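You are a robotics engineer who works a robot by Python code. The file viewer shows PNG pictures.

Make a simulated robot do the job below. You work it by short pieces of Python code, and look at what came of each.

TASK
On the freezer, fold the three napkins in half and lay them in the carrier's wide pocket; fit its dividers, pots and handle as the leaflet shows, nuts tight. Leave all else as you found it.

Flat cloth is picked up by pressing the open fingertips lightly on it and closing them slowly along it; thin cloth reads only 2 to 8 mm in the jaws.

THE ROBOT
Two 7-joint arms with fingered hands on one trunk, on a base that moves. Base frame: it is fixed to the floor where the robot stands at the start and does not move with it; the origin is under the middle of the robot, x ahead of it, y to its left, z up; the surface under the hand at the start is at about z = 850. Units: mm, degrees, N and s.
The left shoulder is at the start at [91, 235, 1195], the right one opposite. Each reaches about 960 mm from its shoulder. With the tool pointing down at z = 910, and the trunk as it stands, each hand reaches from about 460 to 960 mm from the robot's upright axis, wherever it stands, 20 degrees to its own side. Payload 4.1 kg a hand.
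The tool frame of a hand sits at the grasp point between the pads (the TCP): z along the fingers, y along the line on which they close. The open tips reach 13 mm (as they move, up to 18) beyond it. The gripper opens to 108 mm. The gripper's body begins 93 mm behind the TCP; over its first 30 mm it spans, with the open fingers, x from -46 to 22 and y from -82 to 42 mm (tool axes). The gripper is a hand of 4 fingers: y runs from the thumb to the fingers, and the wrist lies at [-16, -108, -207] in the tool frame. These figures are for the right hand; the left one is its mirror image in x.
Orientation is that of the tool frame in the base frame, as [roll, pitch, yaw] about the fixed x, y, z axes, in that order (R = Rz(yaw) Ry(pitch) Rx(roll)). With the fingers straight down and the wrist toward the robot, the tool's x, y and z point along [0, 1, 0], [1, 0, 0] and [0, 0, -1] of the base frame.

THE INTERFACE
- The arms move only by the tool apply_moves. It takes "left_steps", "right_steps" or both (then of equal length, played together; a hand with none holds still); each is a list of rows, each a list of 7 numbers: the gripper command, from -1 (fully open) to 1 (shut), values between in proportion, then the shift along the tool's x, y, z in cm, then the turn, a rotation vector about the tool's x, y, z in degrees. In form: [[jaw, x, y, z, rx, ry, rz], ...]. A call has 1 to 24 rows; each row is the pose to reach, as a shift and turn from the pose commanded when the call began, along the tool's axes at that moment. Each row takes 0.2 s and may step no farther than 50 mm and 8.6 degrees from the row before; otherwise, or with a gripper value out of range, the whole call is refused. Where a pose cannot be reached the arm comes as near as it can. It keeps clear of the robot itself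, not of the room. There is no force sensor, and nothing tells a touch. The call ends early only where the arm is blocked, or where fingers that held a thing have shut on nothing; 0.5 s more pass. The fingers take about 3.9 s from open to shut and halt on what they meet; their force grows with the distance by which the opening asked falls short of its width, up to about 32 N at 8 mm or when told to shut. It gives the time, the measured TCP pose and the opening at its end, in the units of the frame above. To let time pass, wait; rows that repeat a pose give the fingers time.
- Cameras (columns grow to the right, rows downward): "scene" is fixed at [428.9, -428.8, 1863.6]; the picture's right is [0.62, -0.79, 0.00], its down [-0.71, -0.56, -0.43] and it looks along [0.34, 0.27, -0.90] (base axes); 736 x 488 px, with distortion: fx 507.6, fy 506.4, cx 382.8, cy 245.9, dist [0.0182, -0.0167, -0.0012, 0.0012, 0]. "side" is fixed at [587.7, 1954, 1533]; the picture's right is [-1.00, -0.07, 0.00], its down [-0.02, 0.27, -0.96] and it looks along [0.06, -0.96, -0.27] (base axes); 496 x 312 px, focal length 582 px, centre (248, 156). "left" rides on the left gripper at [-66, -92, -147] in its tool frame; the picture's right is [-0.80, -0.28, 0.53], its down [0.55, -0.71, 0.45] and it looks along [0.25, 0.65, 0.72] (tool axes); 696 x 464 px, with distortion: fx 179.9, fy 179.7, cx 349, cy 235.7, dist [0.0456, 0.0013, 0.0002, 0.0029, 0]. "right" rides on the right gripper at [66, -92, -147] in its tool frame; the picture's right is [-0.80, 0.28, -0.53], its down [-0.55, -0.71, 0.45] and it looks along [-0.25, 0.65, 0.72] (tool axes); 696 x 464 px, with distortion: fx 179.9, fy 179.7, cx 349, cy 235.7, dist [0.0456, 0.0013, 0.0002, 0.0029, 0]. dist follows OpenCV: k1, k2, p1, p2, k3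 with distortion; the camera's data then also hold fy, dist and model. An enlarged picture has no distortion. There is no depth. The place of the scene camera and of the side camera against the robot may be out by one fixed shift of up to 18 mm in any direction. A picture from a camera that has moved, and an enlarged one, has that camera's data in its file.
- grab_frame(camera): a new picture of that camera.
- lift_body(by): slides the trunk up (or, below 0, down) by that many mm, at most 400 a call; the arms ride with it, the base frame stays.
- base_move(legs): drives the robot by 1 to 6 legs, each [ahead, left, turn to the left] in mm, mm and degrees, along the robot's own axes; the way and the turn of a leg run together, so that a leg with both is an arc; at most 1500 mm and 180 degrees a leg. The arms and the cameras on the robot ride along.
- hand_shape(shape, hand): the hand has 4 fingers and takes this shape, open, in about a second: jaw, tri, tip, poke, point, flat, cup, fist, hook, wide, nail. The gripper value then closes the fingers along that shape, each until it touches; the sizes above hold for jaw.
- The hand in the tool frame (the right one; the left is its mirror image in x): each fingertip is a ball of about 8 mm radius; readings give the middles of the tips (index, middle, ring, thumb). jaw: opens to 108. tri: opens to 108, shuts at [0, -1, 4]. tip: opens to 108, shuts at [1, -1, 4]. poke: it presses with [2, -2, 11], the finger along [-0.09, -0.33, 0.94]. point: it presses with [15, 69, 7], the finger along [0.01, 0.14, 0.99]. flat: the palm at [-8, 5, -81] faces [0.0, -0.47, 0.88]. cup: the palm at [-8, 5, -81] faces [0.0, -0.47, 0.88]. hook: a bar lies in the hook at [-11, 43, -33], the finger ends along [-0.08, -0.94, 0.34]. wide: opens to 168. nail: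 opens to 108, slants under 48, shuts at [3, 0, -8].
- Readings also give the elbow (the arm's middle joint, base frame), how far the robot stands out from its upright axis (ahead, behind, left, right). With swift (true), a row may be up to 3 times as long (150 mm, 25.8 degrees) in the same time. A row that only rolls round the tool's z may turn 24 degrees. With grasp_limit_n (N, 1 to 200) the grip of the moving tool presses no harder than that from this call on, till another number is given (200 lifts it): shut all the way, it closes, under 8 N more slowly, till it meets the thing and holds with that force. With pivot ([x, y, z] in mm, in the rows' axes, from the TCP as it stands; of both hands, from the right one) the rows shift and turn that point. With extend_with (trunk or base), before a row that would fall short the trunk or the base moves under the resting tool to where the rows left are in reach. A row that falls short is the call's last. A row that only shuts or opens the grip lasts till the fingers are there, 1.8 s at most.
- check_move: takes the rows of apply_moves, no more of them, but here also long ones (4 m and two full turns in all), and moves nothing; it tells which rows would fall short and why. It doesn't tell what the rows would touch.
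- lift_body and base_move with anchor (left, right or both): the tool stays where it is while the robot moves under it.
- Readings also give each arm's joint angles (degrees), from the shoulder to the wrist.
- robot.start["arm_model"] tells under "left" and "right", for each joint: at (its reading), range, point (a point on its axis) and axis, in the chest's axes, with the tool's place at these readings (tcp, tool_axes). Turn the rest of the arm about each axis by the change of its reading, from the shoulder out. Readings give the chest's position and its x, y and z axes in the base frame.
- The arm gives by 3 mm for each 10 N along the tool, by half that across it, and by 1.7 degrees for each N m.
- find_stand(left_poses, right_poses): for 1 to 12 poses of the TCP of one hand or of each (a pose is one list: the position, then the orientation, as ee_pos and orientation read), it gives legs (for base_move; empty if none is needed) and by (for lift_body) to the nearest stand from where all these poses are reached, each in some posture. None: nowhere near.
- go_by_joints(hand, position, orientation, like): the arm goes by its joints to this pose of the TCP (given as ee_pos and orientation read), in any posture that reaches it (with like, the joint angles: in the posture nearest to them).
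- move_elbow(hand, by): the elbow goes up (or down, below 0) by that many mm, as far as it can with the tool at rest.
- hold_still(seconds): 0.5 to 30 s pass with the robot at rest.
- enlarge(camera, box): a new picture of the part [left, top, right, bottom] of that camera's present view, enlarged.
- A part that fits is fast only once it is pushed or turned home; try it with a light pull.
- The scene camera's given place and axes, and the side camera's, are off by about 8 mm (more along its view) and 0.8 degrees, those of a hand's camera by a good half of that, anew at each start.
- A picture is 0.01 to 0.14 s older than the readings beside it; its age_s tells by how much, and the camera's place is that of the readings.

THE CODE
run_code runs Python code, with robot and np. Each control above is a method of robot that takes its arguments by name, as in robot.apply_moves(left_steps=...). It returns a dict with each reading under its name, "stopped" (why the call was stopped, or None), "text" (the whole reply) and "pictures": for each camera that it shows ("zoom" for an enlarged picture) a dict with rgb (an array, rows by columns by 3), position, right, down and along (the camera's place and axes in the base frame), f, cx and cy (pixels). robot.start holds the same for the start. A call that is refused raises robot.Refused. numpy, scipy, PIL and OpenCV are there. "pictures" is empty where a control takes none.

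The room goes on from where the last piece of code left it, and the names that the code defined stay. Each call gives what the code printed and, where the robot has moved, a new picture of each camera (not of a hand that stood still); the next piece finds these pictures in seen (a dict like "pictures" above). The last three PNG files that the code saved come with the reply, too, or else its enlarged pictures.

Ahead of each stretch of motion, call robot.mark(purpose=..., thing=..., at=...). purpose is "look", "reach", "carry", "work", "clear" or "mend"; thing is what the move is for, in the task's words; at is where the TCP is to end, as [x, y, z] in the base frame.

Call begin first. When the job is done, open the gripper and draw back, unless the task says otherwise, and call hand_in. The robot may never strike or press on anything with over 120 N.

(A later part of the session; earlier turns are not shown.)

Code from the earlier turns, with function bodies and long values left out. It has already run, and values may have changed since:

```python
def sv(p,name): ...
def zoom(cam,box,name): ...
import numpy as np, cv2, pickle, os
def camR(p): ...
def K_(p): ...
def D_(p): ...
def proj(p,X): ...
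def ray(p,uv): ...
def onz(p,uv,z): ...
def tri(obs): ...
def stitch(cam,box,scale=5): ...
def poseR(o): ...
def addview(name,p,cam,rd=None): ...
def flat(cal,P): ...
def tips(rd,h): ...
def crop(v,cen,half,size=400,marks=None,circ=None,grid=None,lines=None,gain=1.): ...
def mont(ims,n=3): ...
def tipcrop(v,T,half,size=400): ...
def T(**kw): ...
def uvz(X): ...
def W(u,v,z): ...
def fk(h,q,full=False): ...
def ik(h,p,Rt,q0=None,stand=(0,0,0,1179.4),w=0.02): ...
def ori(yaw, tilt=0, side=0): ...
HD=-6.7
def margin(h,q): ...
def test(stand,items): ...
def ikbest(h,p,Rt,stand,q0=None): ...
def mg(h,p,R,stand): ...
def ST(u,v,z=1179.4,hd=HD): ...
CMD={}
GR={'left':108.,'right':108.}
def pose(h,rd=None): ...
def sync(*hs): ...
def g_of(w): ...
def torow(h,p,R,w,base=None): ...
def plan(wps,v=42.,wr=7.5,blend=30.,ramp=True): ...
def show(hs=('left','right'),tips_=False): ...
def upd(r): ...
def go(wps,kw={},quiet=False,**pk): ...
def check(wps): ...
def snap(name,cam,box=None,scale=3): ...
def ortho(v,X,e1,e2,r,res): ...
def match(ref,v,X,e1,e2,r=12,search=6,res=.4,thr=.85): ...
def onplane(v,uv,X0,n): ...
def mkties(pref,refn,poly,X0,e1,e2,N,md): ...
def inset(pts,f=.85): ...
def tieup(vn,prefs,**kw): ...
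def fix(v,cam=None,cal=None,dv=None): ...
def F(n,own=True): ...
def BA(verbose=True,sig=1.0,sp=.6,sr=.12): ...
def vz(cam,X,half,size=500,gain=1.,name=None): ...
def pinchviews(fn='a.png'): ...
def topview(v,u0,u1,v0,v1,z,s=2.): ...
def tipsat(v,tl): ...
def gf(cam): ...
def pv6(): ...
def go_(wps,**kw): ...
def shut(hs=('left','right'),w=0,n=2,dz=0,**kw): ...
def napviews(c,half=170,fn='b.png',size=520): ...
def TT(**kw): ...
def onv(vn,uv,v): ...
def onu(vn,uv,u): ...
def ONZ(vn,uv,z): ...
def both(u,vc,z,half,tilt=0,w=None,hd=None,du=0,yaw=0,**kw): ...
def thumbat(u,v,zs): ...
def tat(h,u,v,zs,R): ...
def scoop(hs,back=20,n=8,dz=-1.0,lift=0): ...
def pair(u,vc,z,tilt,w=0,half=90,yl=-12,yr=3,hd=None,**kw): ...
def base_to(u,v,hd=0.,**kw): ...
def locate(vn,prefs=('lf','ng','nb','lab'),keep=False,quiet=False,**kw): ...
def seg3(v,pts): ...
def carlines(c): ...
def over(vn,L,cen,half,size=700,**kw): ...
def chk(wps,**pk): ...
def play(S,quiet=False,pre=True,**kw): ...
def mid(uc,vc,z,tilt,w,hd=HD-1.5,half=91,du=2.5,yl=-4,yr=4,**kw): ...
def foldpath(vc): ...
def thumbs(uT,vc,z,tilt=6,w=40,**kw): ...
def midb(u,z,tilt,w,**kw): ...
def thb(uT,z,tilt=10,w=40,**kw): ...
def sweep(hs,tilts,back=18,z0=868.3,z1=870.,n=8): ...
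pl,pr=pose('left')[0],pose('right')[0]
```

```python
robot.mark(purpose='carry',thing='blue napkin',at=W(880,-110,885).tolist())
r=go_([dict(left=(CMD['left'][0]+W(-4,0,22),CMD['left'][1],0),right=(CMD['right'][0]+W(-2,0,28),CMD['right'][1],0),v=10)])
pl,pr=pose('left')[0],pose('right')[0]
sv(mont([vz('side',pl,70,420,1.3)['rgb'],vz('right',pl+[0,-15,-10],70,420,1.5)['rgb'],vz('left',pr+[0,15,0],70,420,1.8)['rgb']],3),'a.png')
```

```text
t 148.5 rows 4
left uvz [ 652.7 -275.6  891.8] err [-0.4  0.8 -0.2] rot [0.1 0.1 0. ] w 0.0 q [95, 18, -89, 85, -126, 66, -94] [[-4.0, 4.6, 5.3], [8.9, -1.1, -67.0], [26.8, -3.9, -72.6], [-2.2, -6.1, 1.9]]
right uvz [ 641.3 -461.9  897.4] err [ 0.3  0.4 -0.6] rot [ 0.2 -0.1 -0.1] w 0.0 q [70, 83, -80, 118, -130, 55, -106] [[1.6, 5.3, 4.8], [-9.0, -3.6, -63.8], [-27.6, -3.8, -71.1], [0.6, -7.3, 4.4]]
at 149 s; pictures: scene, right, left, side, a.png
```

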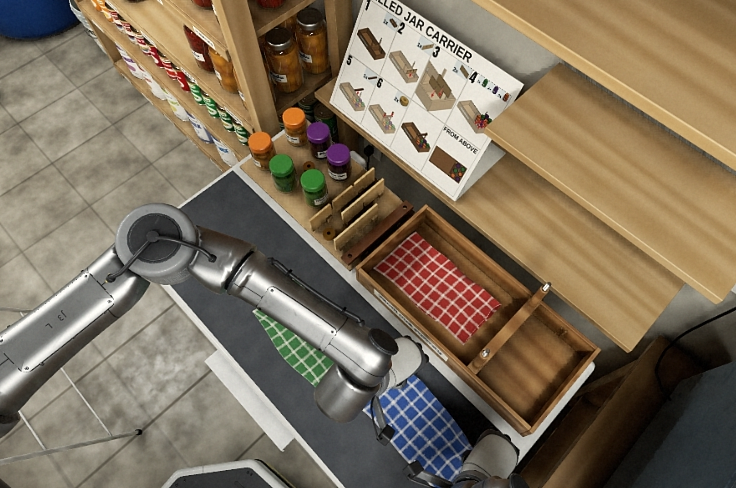

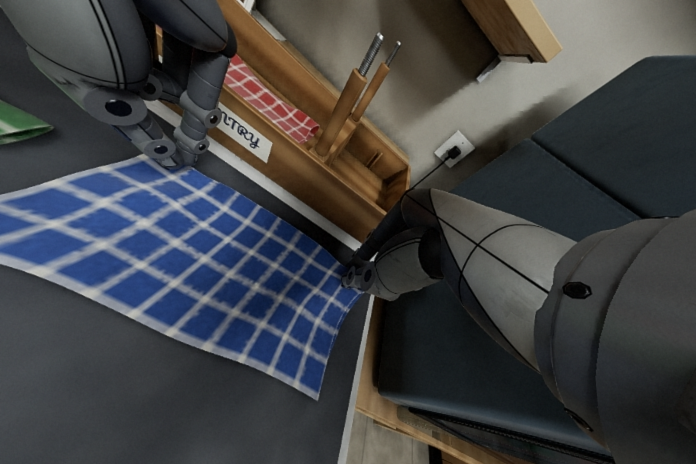

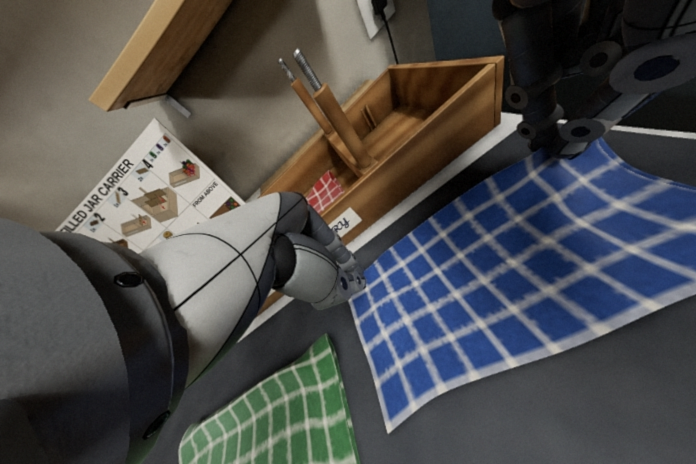

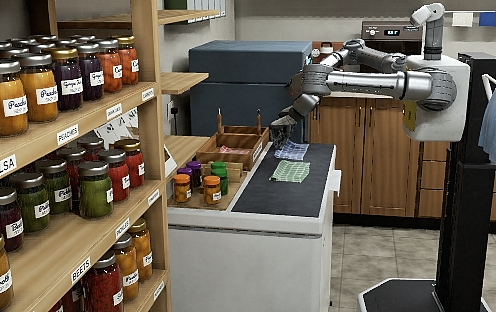

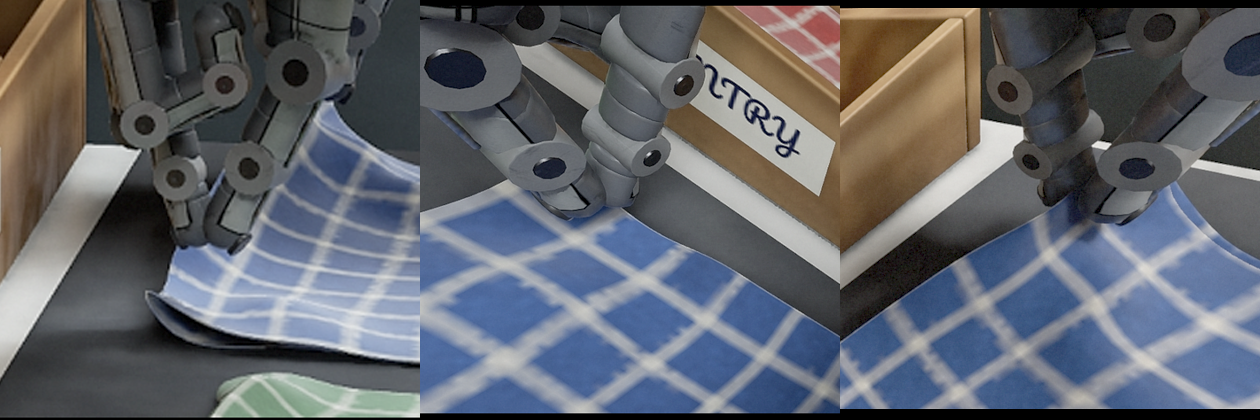

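```python
robot.mark(purpose='mend',thing='blue napkin',at=W(664,-278,867).tolist())
RLb=ori(HD-5,1.5)
r=go([dict(left=(W(664,-278,894),RLb,42),gv=6,b=4),dict(left=(W(664,-278,866.5),RLb,42),v=8)])
pl=pose('left')[0]
sv(np.hstack([vz('side',pl,60,420,1.3)['rgb'],vz('right',pl+[0,-15,0],60,420,1.5)['rgb']]),'a.png')
```

```text
t 151.4 rows 12
left uvz [ 663.5 -277.4  867. ] err [-0.5  0.6  0.5] rot [0.1 0.5 0.1] w 42.9 q [92, 16, -90, 80, -124, 64, -97] [[0.4, 29.4, 4.1], [9.2, -3.8, -50.4], [27.0, -7.9, -59.9], [1.8, -28.5, 2.8]]
at 152 s; pictures: scene, left, side, a.png
```

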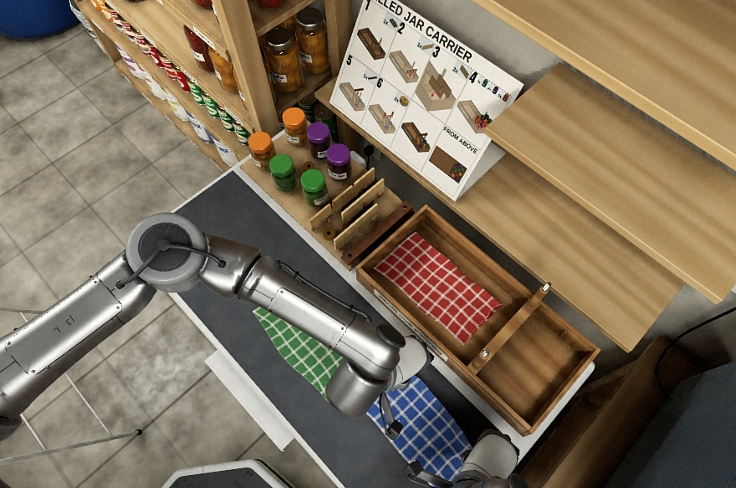

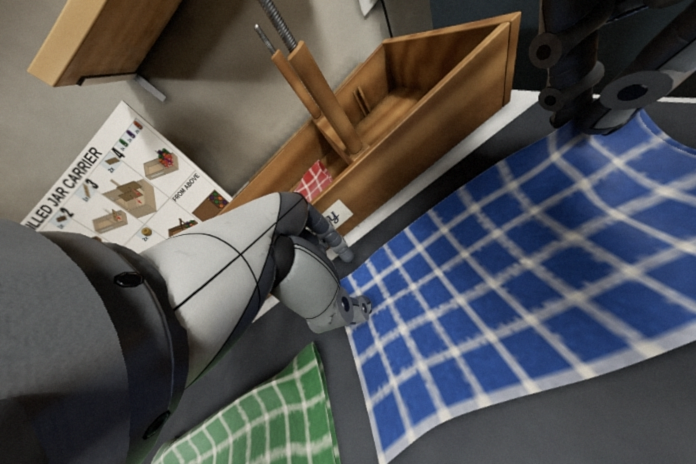

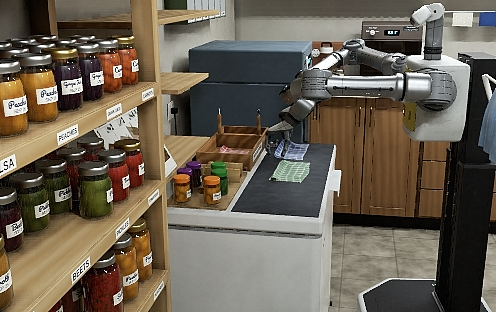

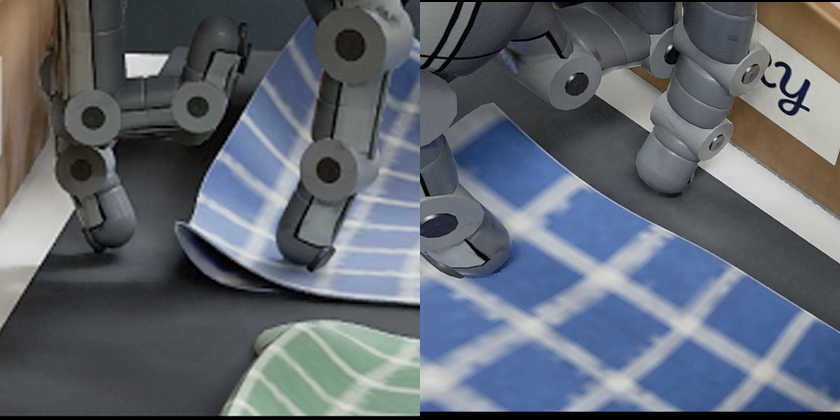

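```python
def sweep2(hs,lead=7,back=17,dz=-.3,lift=2.,n=8):
    S={}
    for h in hs:
        p,R=CMD[h]; y=R[:,1]*[1,1,0]; y/=np.linalg.norm(y)
        S[h]=[(p-y*lead*a+[0,0,dz],R,GR[h]) for a in(.5,1)]+[(p-y*(lead+back*min(1,(i+1)/(n-1)))+[0,0,dz+lift*max(0,(i+1)/n-.6)*2.5],R,0) for i in range(n)]
        S[h].append(S[h][-1])
    try: return play(S)
    except RuntimeError: pass
sweep2(['left'])
pl=pose('left')[0]
sv(np.hstack([vz('side',pl,60,420,1.3)['rgb'],vz('right',pl+[0,-15,0],60,420,1.5)['rgb']]),'a.png')
```

```text
t 154.2 rows 11
left uvz [ 639.5 -275.4  868.6] err [-0.6  0.5  0.4] rot [0.1 0.4 0.1] w 0.0 q [93, 17, -90, 85, -126, 66, -93] [[-0.6, 8.0, 4.8], [9.4, -3.8, -52.0], [27.0, -7.7, -61.0], [-0.7, -7.2, 4.3]]
at 154 s; pictures: scene, left, side, a.png
```

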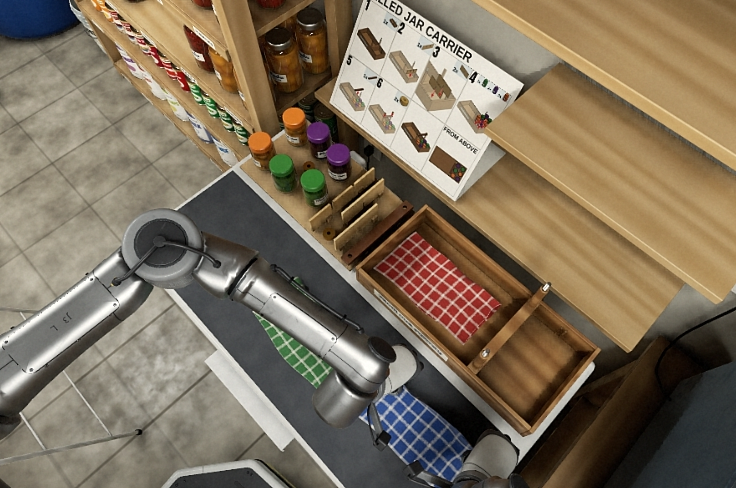

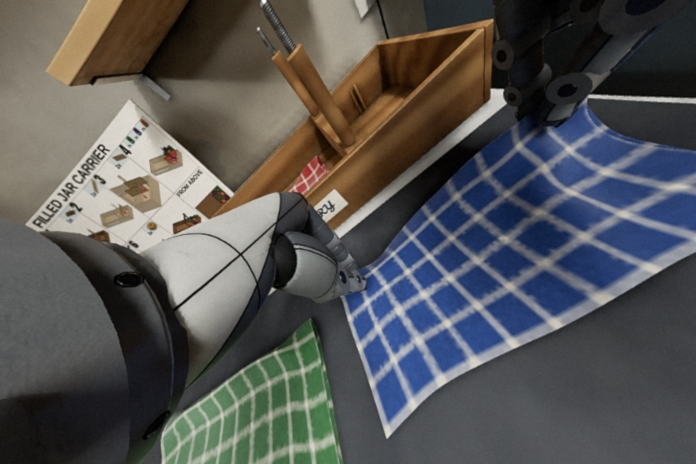

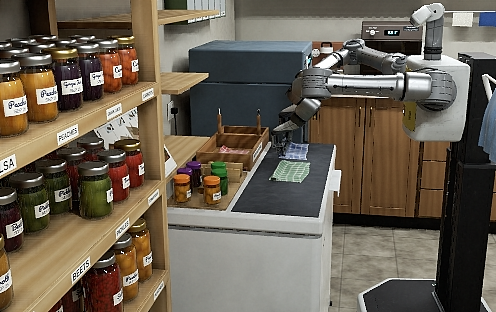

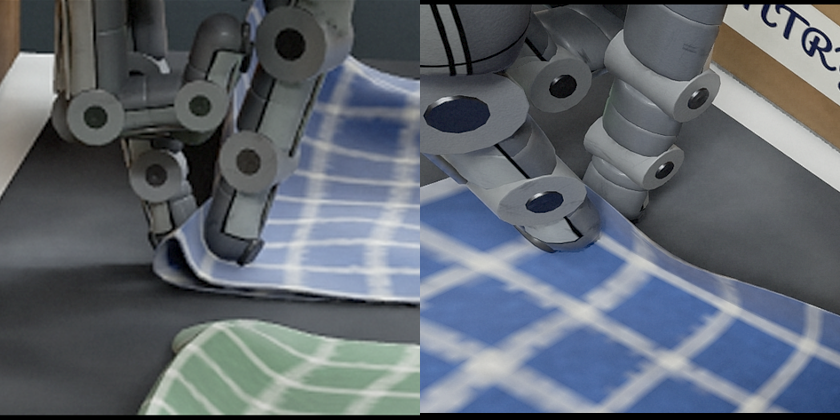

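```python
robot.mark(purpose='carry',thing='blue napkin',at=W(876,-109,883).tolist())
def pr_(u,vc,z,tilt=0,w=0,**kw): return pair(u,vc,z,tilt,w,half=92,yl=-3,yr=0,**kw)
r=go([dict(left=(W(636,-276,915),CMD['left'][1],0),right=(W(636,-461,922),CMD['right'][1],0),v=16,b=15),pr_(625,-355,1005,v=28),pr_(630,-240,1062,v=36,b=45),pr_(700,-201,1064,v=34),pr_(768,-201,1058,v=28)])
napviews(W(770,-200,980),150)
```

```text
t 158.0 rows 16
left uvz [ 768.1 -107.5 1057.8] err [ 0.1  1.5 -0.2] rot [0.2 0.5 0. ] w 0.0 q [98, 38, -81, 71, -103, 64, -132] [[-1.6, 11.0, 5.9], [8.4, -2.3, -64.2], [27.1, -3.5, -71.5], [-2.1, -2.8, 3.0]]
right uvz [ 768.4 -293.3 1058.1] err [ 0.4 -0.3  0.1] rot [-0.1  0.1 -0.3] w 0.0 q [90, 58, -74, 86, -110, 73, -121] [[2.1, 7.2, 4.8], [-9.0, -3.6, -63.8], [-27.6, -3.8, -71.1], [0.8, -6.6, 4.5]]
at 160 s; pictures: scene, right, left, side, b.png
```

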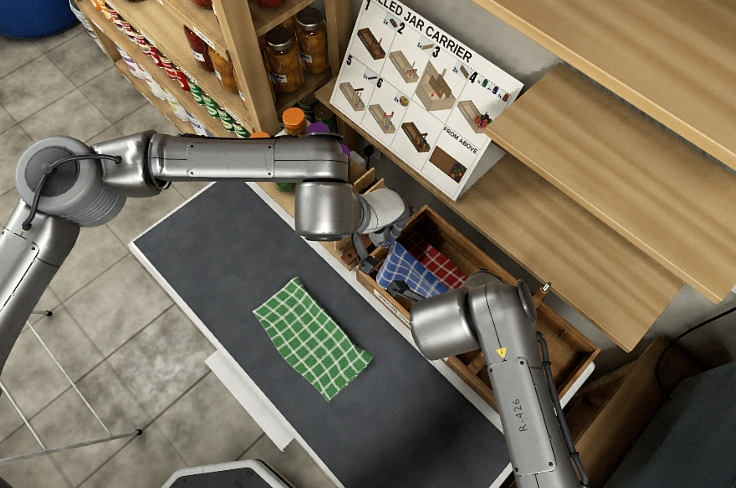

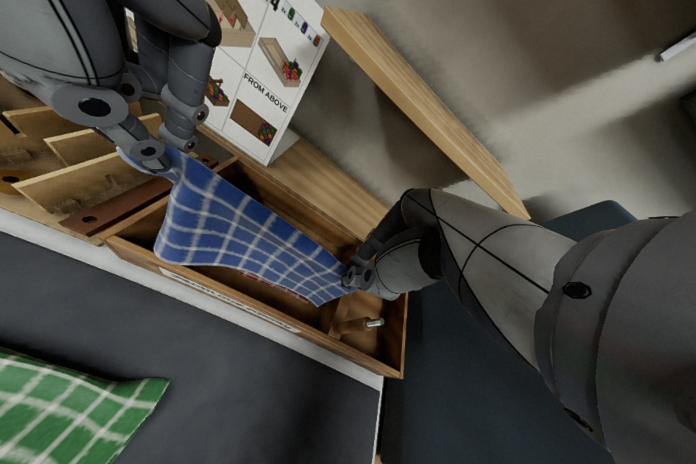

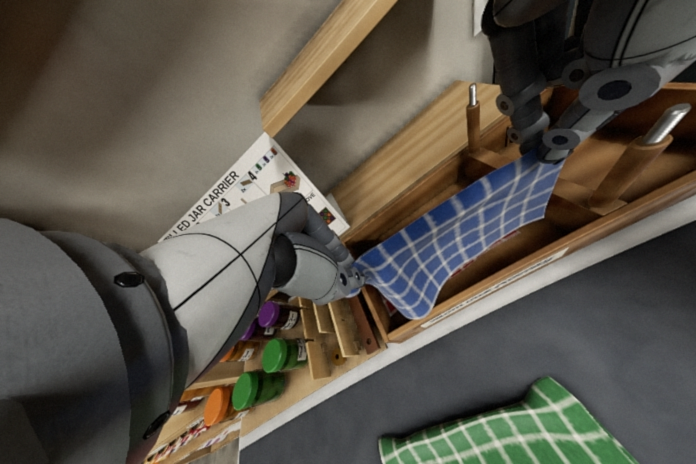

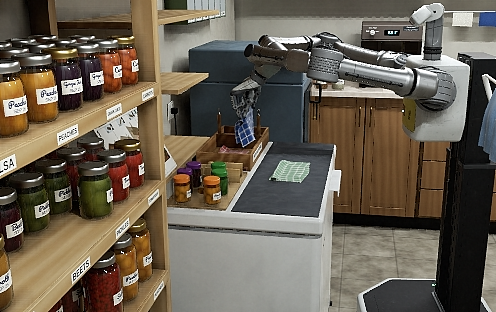

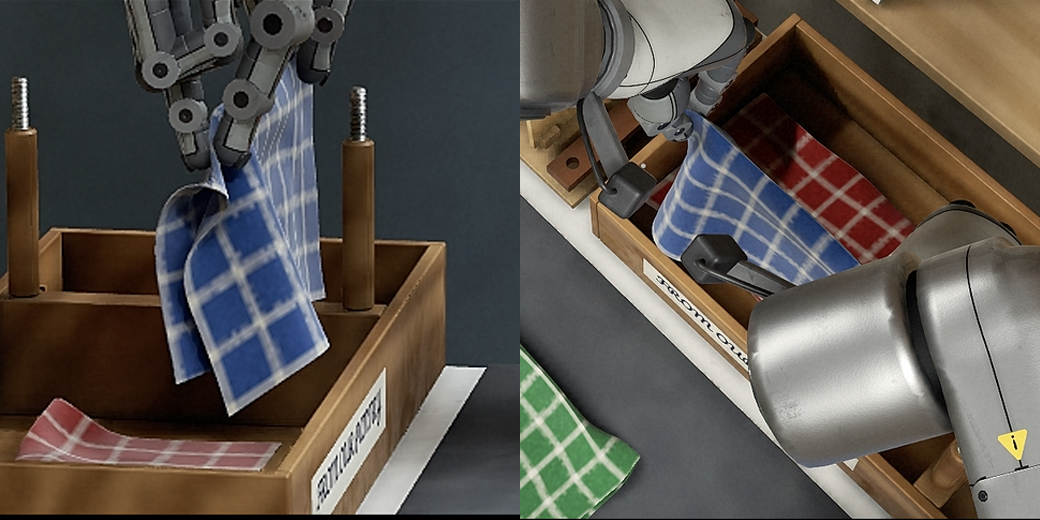

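```python
r=go([pr_(784,-184,1030,v=20,b=12),pr_(784,-184,1000,v=18,b=10),pr_(835,-198,940,v=16,b=20),pr_(880,-202,884,v=16)])
sv(np.hstack([topview(gf('left'),730,940,-360,-60,862,2.4),topview(gf('right'),730,940,-360,-60,862,2.4)]),'a.png')
napviews(W(830,-170,880),130)
```

```text
t 164.4 rows 14
left uvz [ 879.6 -109.3  882.8] err [-0.4  0.7 -1.2] rot [-0.1  0.3 -0. ] w 0.0 q [84, 16, -79, 28, -101, 47, -156] [[-1.6, 11.0, 5.9], [8.4, -2.3, -64.2], [27.1, -3.5, -71.5], [-2.1, -2.8, 3.0]]
right uvz [ 880.7 -294.7  883.9] err [ 0.7 -0.7 -0.1] rot [-0.1  0.1 -0.3] w 0.0 q [78, 41, -77, 55, -115, 54, -134] [[1.4, 7.3, 4.5], [-9.0, -3.6, -63.8], [-27.6, -3.8, -71.1], [0.8, -6.6, 4.5]]
at 164 s; pictures: scene, right, left, side, a.png, b.png
```

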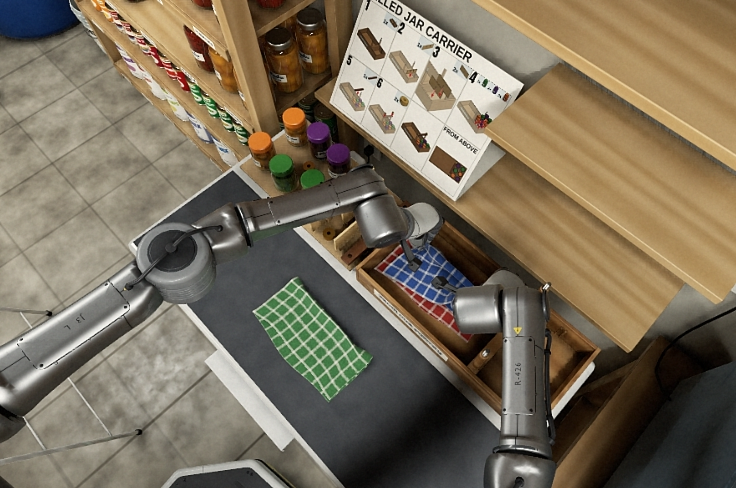

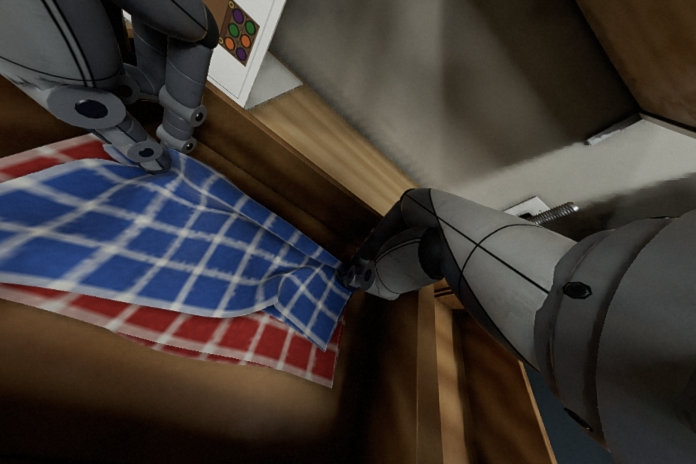

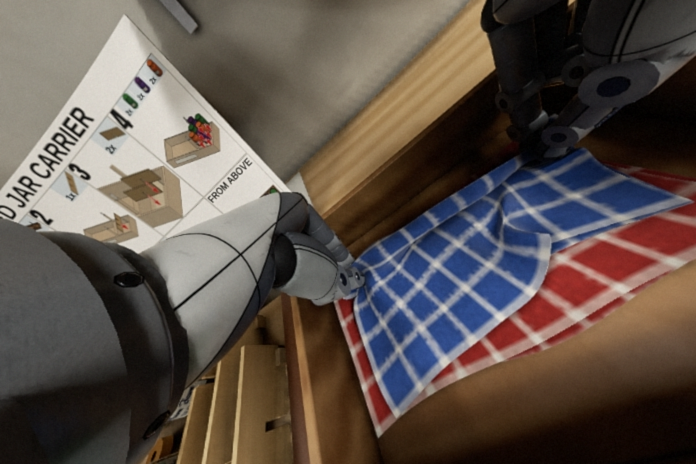

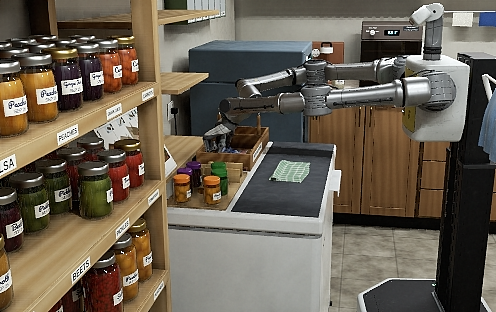

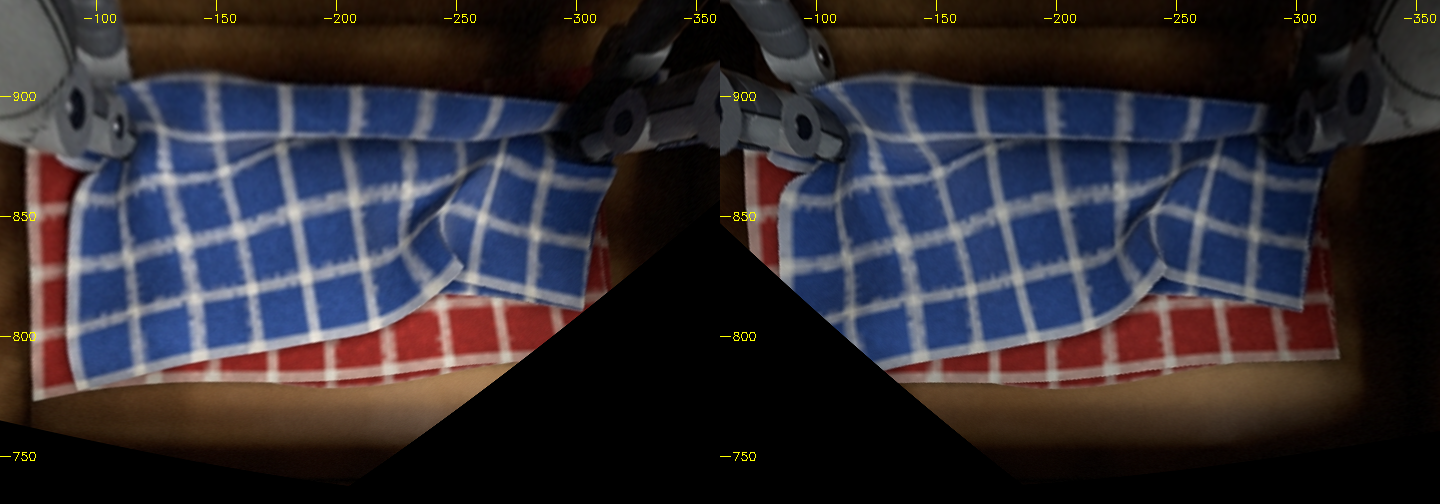

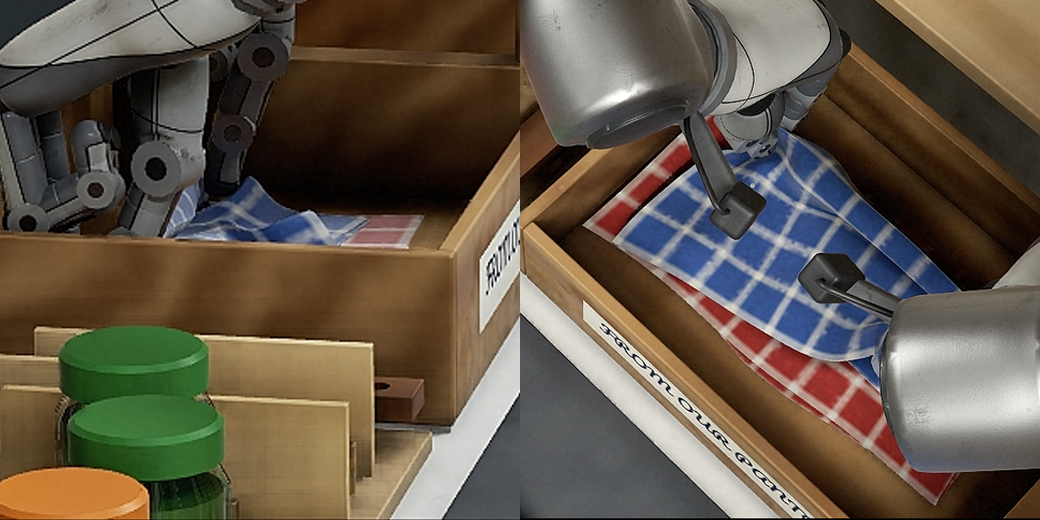

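```python
robot.mark(purpose='mend',thing='blue napkin',at=W(880,-109,884).tolist())
def pr_(u,vc,z,tilt=0,w=0,half=92,**kw): return pair(u,vc,z,tilt,w,half=half,yl=-3,yr=0,**kw)
r=go([pr_(835,-201,950,v=22),pr_(790,-200,1055,v=30,half=93),pr_(705,-200,1064,v=28,b=20,half=94),pr_(700,-200,1012,v=22,half=94)])
c=W(705,-200,950)
sv(np.hstack([vz('left',c,170,520,1.3)['rgb'],vz('right',c,170,520,1.3)['rgb'],vz('side',W(705,-110,940),110,520,1.2)['rgb']]),'a.png')
```

```text
t 168.5 rows 14
left uvz [ 701.  -105.8 1011.8] err [ 1.   0.2 -0.2] rot [-0.1  0.3 -0. ] w 0.0 q [96, 43, -84, 89, -109, 64, -117] [[-1.0, 12.1, 6.0], [8.4, -2.3, -64.2], [27.1, -3.5, -71.5], [-2.1, -2.0, 1.7]]
right uvz [ 700.9 -294.  1011.7] err [ 0.9 -0.  -0.3] rot [ 0.   0.1 -0.3] w 0.0 q [88, 61, -76, 102, -115, 74, -108] [[1.4, 7.3, 4.5], [-9.0, -3.6, -63.8], [-27.6, -3.8, -71.1], [0.8, -6.6, 4.5]]
at 170 s; pictures: scene, right, left, side, a.png
```

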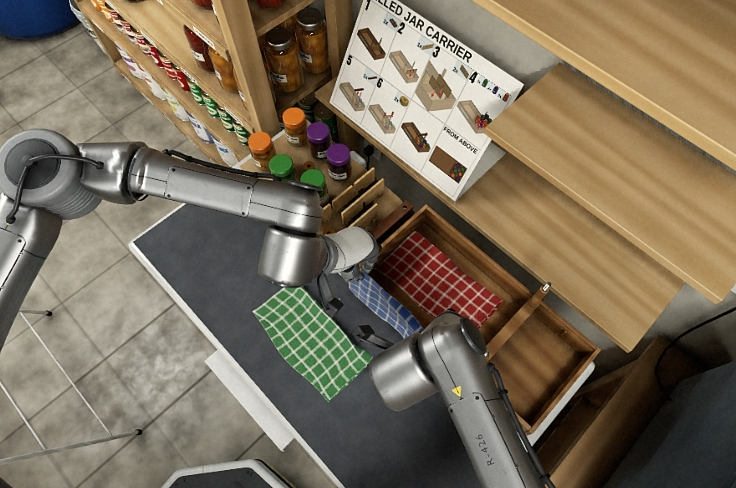

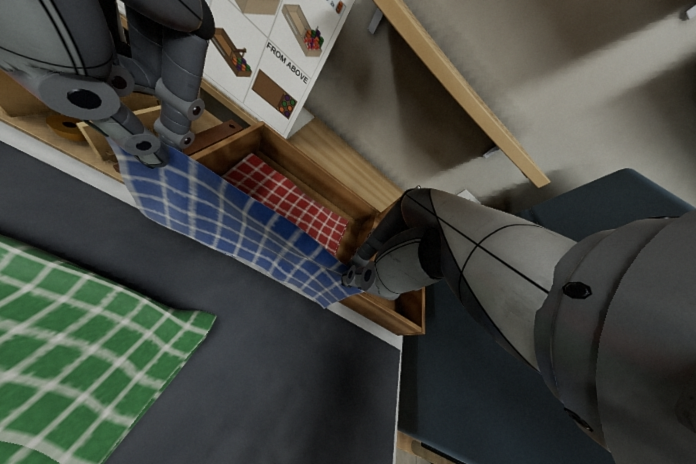

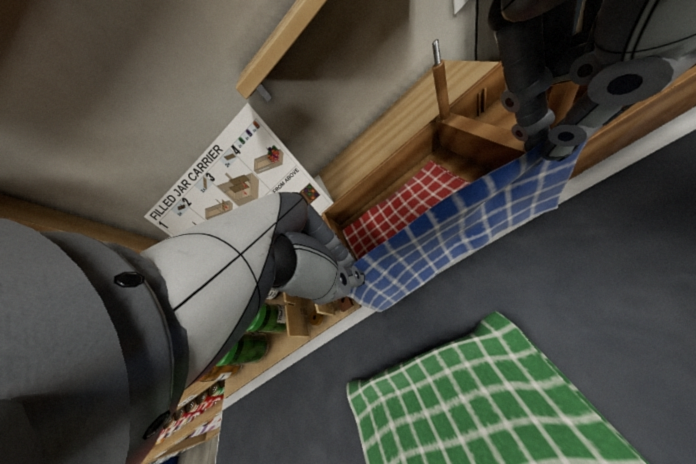

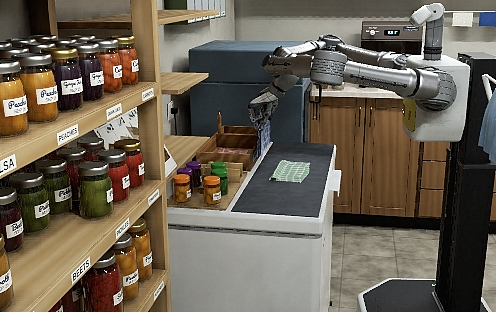

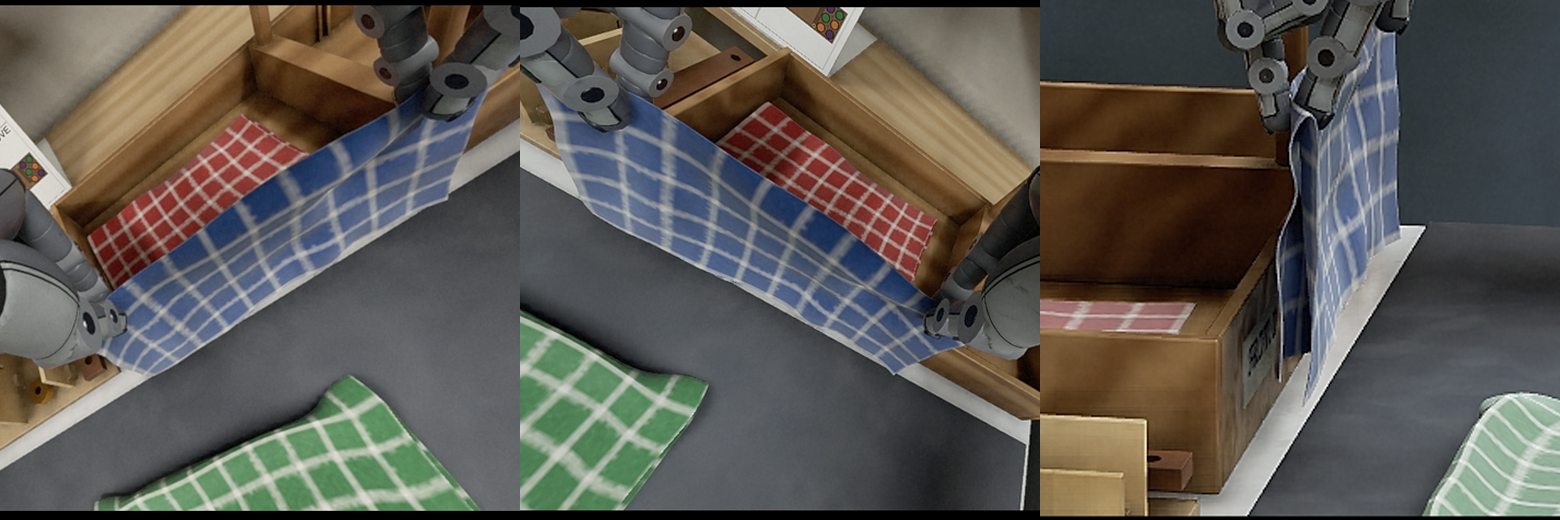

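```python
robot.mark(purpose='carry',thing='blue napkin',at=W(880,-107,885).tolist())
def drape(zend,half=94,vc=-200): return [pr_(780,vc,975,v=20,half=half),pr_(858,vc,940,v=16,half=half,b=15),pr_(872,vc,915,v=12,half=half,b=10),pr_(881,vc,zend,v=12,half=half)]
r=go(drape(885))
sv(np.hstack([topview(gf('left'),730,940,-360,-60,862,2.4),topview(gf('right'),730,940,-360,-60,862,2.4)]),'a.png')
```

```text
t 174.4 rows 16
left uvz [ 881.2 -105.4  883.9] err [ 0.2  0.6 -1.1] rot [-0.1  0.3 -0. ] w 0.0 q [84, 16, -79, 27, -101, 47, -157] [[-1.0, 12.1, 6.0], [8.4, -2.3, -64.2], [27.1, -3.5, -71.5], [-2.1, -2.0, 1.7]]
right uvz [ 881.8 -294.4  884.9] err [ 0.8 -0.4 -0.1] rot [-0.1  0.1 -0.3] w 0.0 q [78, 41, -77, 55, -115, 54, -134] [[1.4, 7.3, 4.5], [-9.0, -3.6, -63.8], [-27.6, -3.8, -71.1], [0.8, -6.6, 4.5]]
at 174 s; pictures: scene, right, left, side, a.png
```

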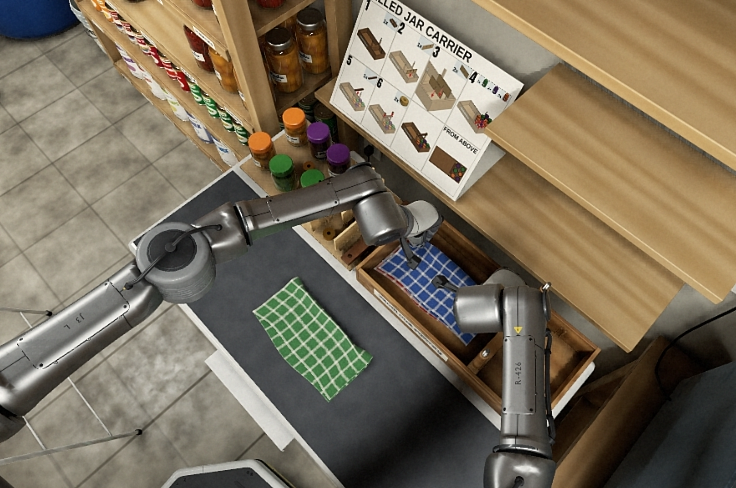

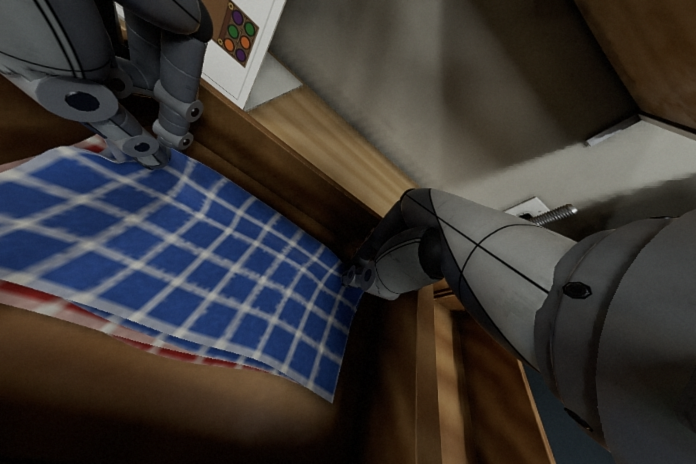

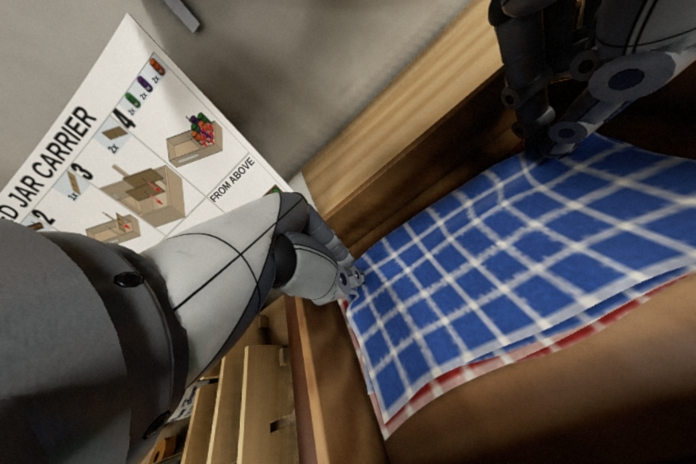

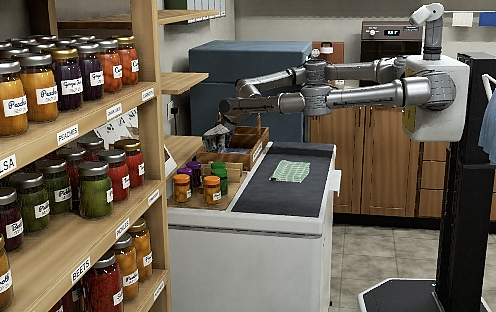

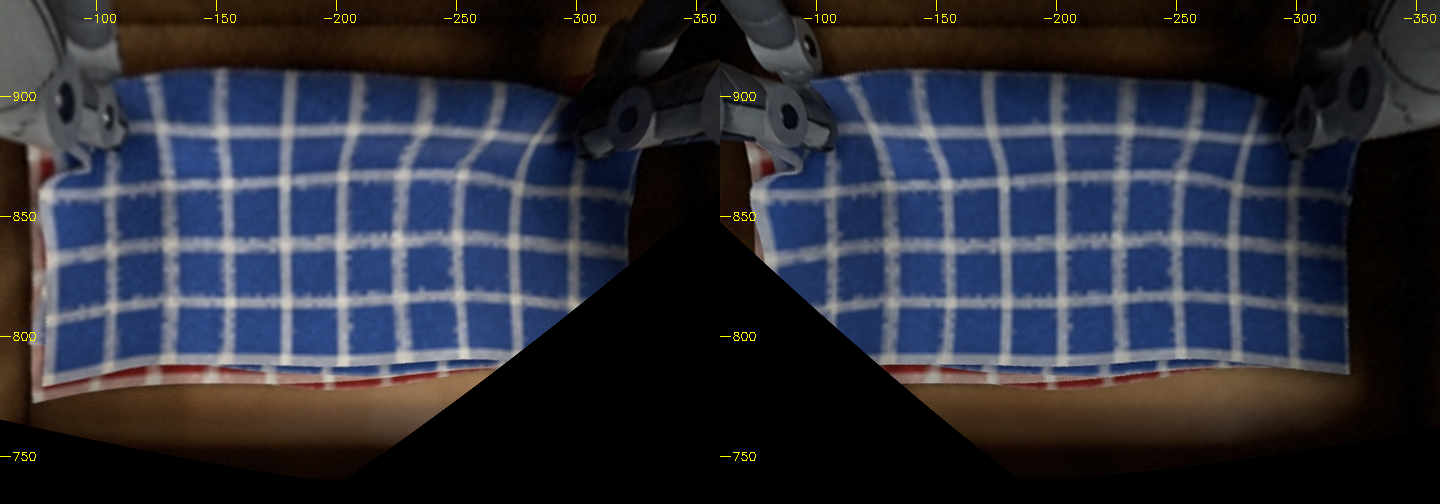

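```python
a=vz('scene',W(585,-85,855),170,900,1.); b=vz('side',W(590,-60,860),110,700,1.1)
sv(np.hstack([topview(a,490,690,-240,60,855,2.4),b['rgb'][110:590]]),'a.png')
```

```text
at 174 s; pictures: a.png
```

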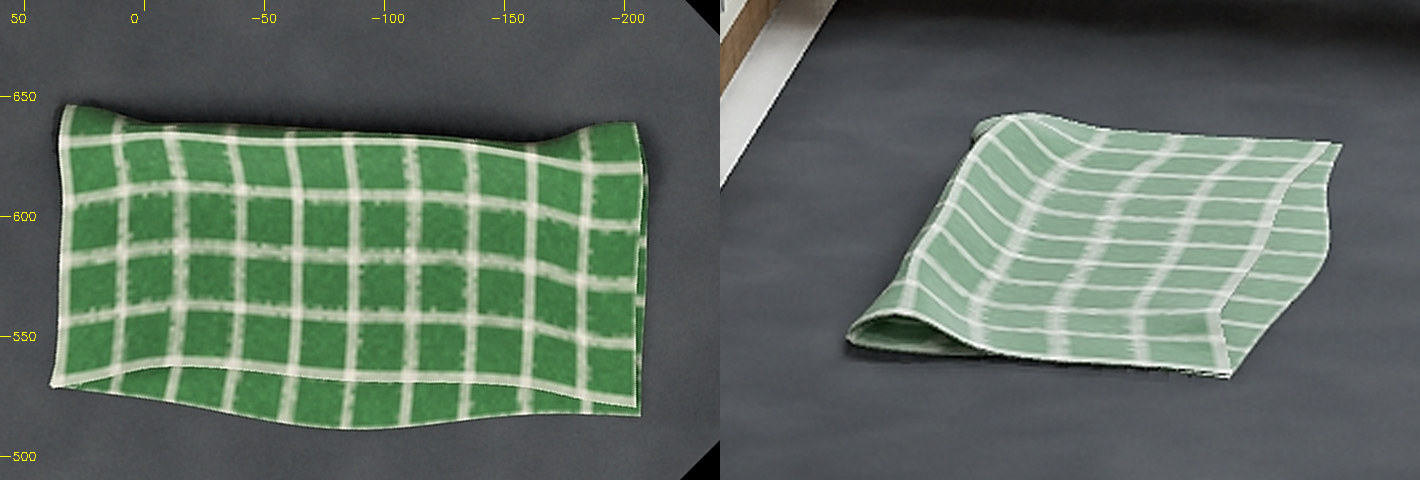

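```python
robot.mark(purpose='clear',thing='blue napkin',at=W(850,-106,975).tolist())
shut(w=26,n=1,quiet=True)
r=go([pr_(880,-200,908,0,30,half=94,v=14,b=10),pr_(850,-190,975,0,44,half=94,v=30)],quiet=True)
robot.mark(purpose='reach',thing='green napkin',at=W(622,6,867).tolist())
def gth(uL,uR,z,tilt=3,w=44,**kw): return dict(left=(W(uL+27,7,z),ori(HD-3,tilt),w),right=(W(uR+27,-181,z),ori(HD+1,tilt),w),**kw)
r=go([pr_(720,-120,985,2,44,half=94,b=40),gth(626,617,930,b=25),gth(619,610,886,v=16)])
sync()
r=go([gth(618,609,878,v=6,b=2),gth(603,600,867,v=5,b=0),gth(594,591,866.8,v=4)])
pl,pr=pose('left')[0],pose('right')[0]
sv(mont([vz('side',pl,70,420,1.3)['rgb'],vz('right',pl+[0,-15,0],60,420,1.5)['rgb'],vz('left',pr+[0,15,0],60,420,1.8)['rgb']],3),'a.png')
sv(np.hstack([topview(gf('left'),490,690,-240,60,853,2.4),topview(gf('right'),490,690,-240,60,853,2.4)]),'b.png')
```

```text
t 181.3 rows 10
left uvz [646.1   7.4 885.9] err [ 0.1  0.4 -0.1] rot [ 0.   0.3 -0. ] w 44.1 q [82, 56, -87, 105, -129, 55, -107] [[0.1, 29.5, 4.2], [9.5, -4.1, -50.5], [25.6, -8.0, -59.6], [3.0, -30.3, 2.0]]
right uvz [ 638.7 -180.9  884.9] err [ 1.7  0.1 -1.1] rot [-0.   0.3 -0.2] w 44.5 q [83, 42, -83, 106, -133, 79, -85] [[-1.1, 28.6, 3.5], [-10.3, -4.8, -51.0], [-26.7, -7.5, -60.0], [-2.3, -30.5, 3.1]]
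t 183.6 rows 9
left uvz [621.1   7.  867.8] err [0.1 0.  1. ] rot [ 0.   0.4 -0. ] w 44.8 q [80, 57, -87, 110, -133, 57, -103] [[0.1, 29.5, 4.2], [9.5, -4.1, -50.5], [25.6, -8.0, -59.6], [2.8, -29.3, 2.0]]
right uvz [ 618.  -180.9  867.9] err [0.  0.1 1.1] rot [ 0.  -0.4 -0.3] w 44.5 q [82, 41, -84, 110, -136, 82, -81] [[-1.1, 28.6, 3.5], [-10.3, -4.8, -51.0], [-26.7, -7.5, -60.0], [-2.7, -28.8, 3.4]]
at 184 s; pictures: scene, right, left, side, a.png, b.png
```

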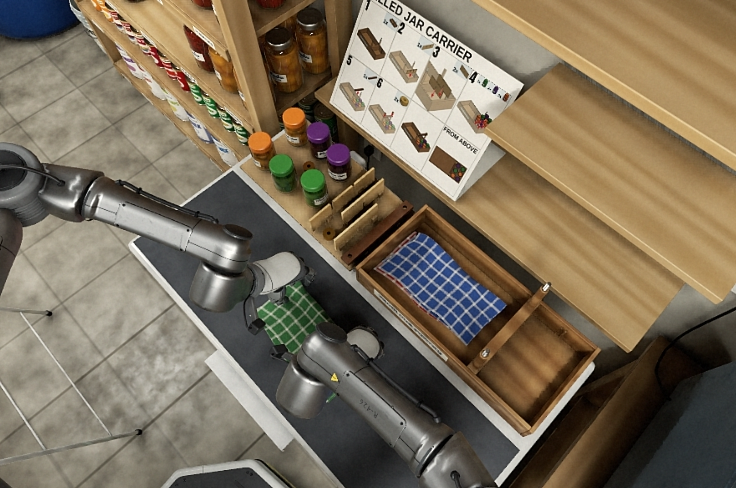

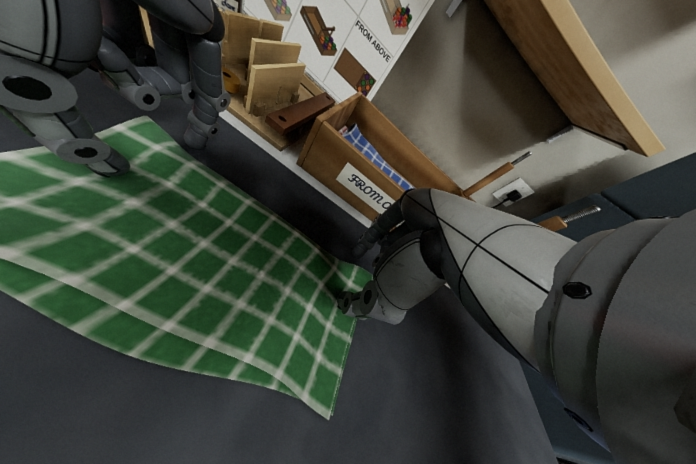

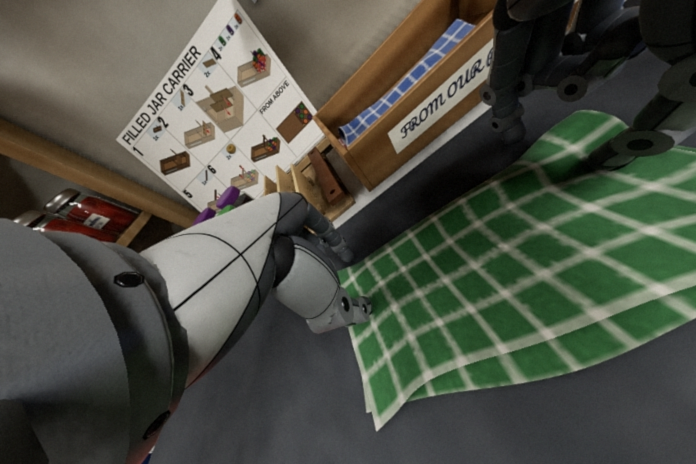

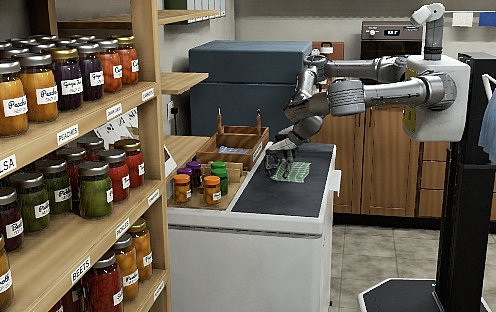

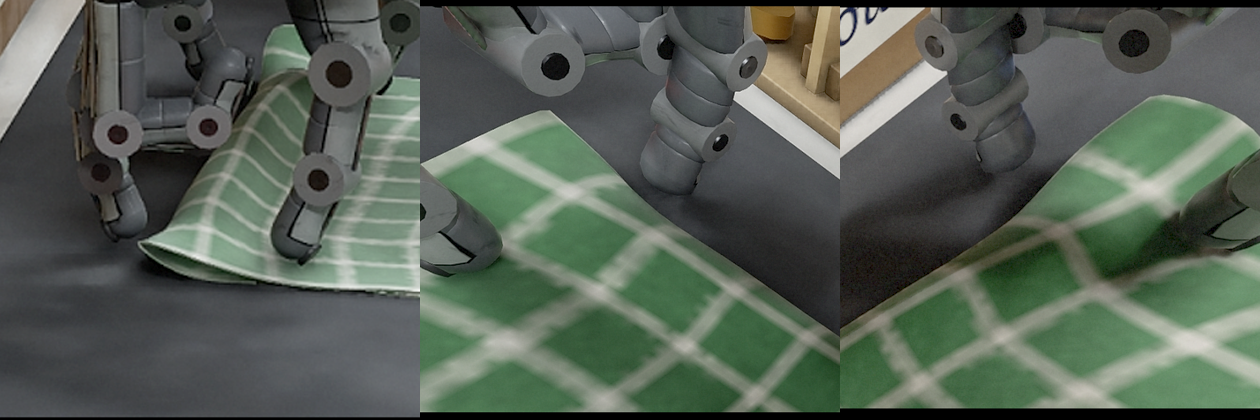

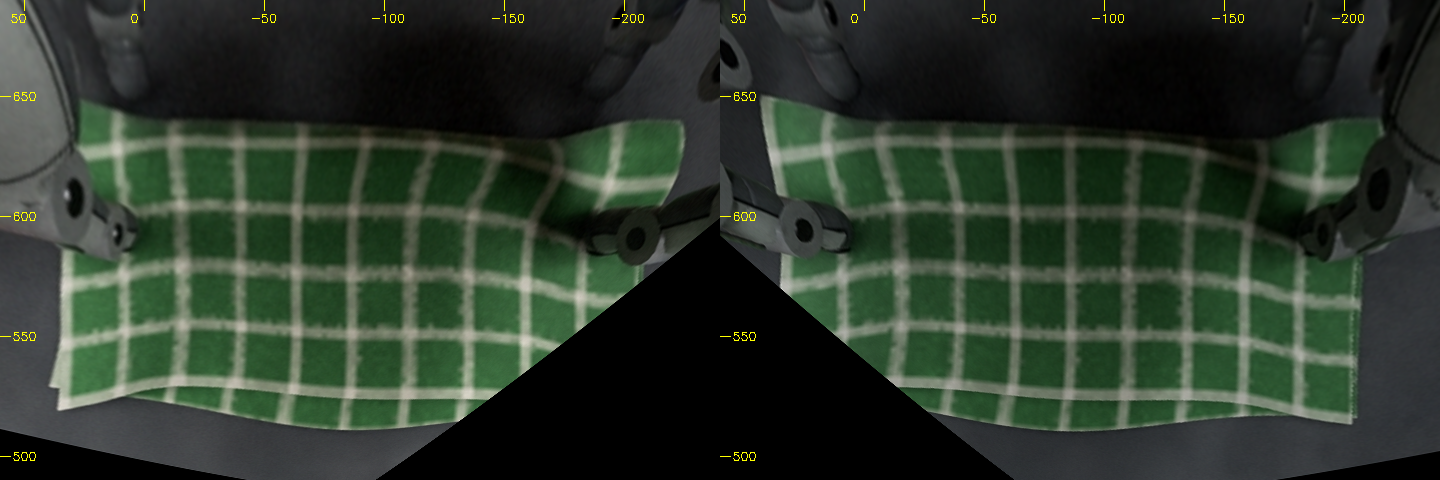

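```python
r=go([gth(579,577,866.2,4,v=4)])
pl,pr=pose('left')[0],pose('right')[0]
sv(mont([vz('side',pl+[15,0,0],70,420,1.3)['rgb'],vz('right',pl+[15,-15,0],60,420,1.5)['rgb'],vz('left',pr+[15,15,0],60,420,1.8)['rgb']],3),'a.png')
sv(np.hstack([topview(gf('left'),490,690,-240,60,853,2.4),topview(gf('right'),490,690,-240,60,853,2.4)]),'b.png')
```

```text
t 185.2 rows 5
left uvz [606.2   7.2 868.6] err [0.2 0.2 2.4] rot [ 0.   0.2 -0. ] w 44.8 q [79, 58, -87, 114, -136, 59, -100] [[0.1, 29.5, 4.2], [9.5, -4.1, -50.5], [25.6, -8.0, -59.6], [2.3, -29.6, 3.3]]
right uvz [ 605.4 -181.1  868.4] err [ 1.4 -0.1  2.2] rot [-0.   0.1 -0.3] w 45.2 q [82, 40, -85, 112, -137, 83, -79] [[-1.1, 28.6, 3.5], [-10.3, -4.8, -51.0], [-26.7, -7.5, -60.0], [-1.5, -29.0, 3.4]]
at 185 s; pictures: scene, right, left, side, a.png, b.png
```

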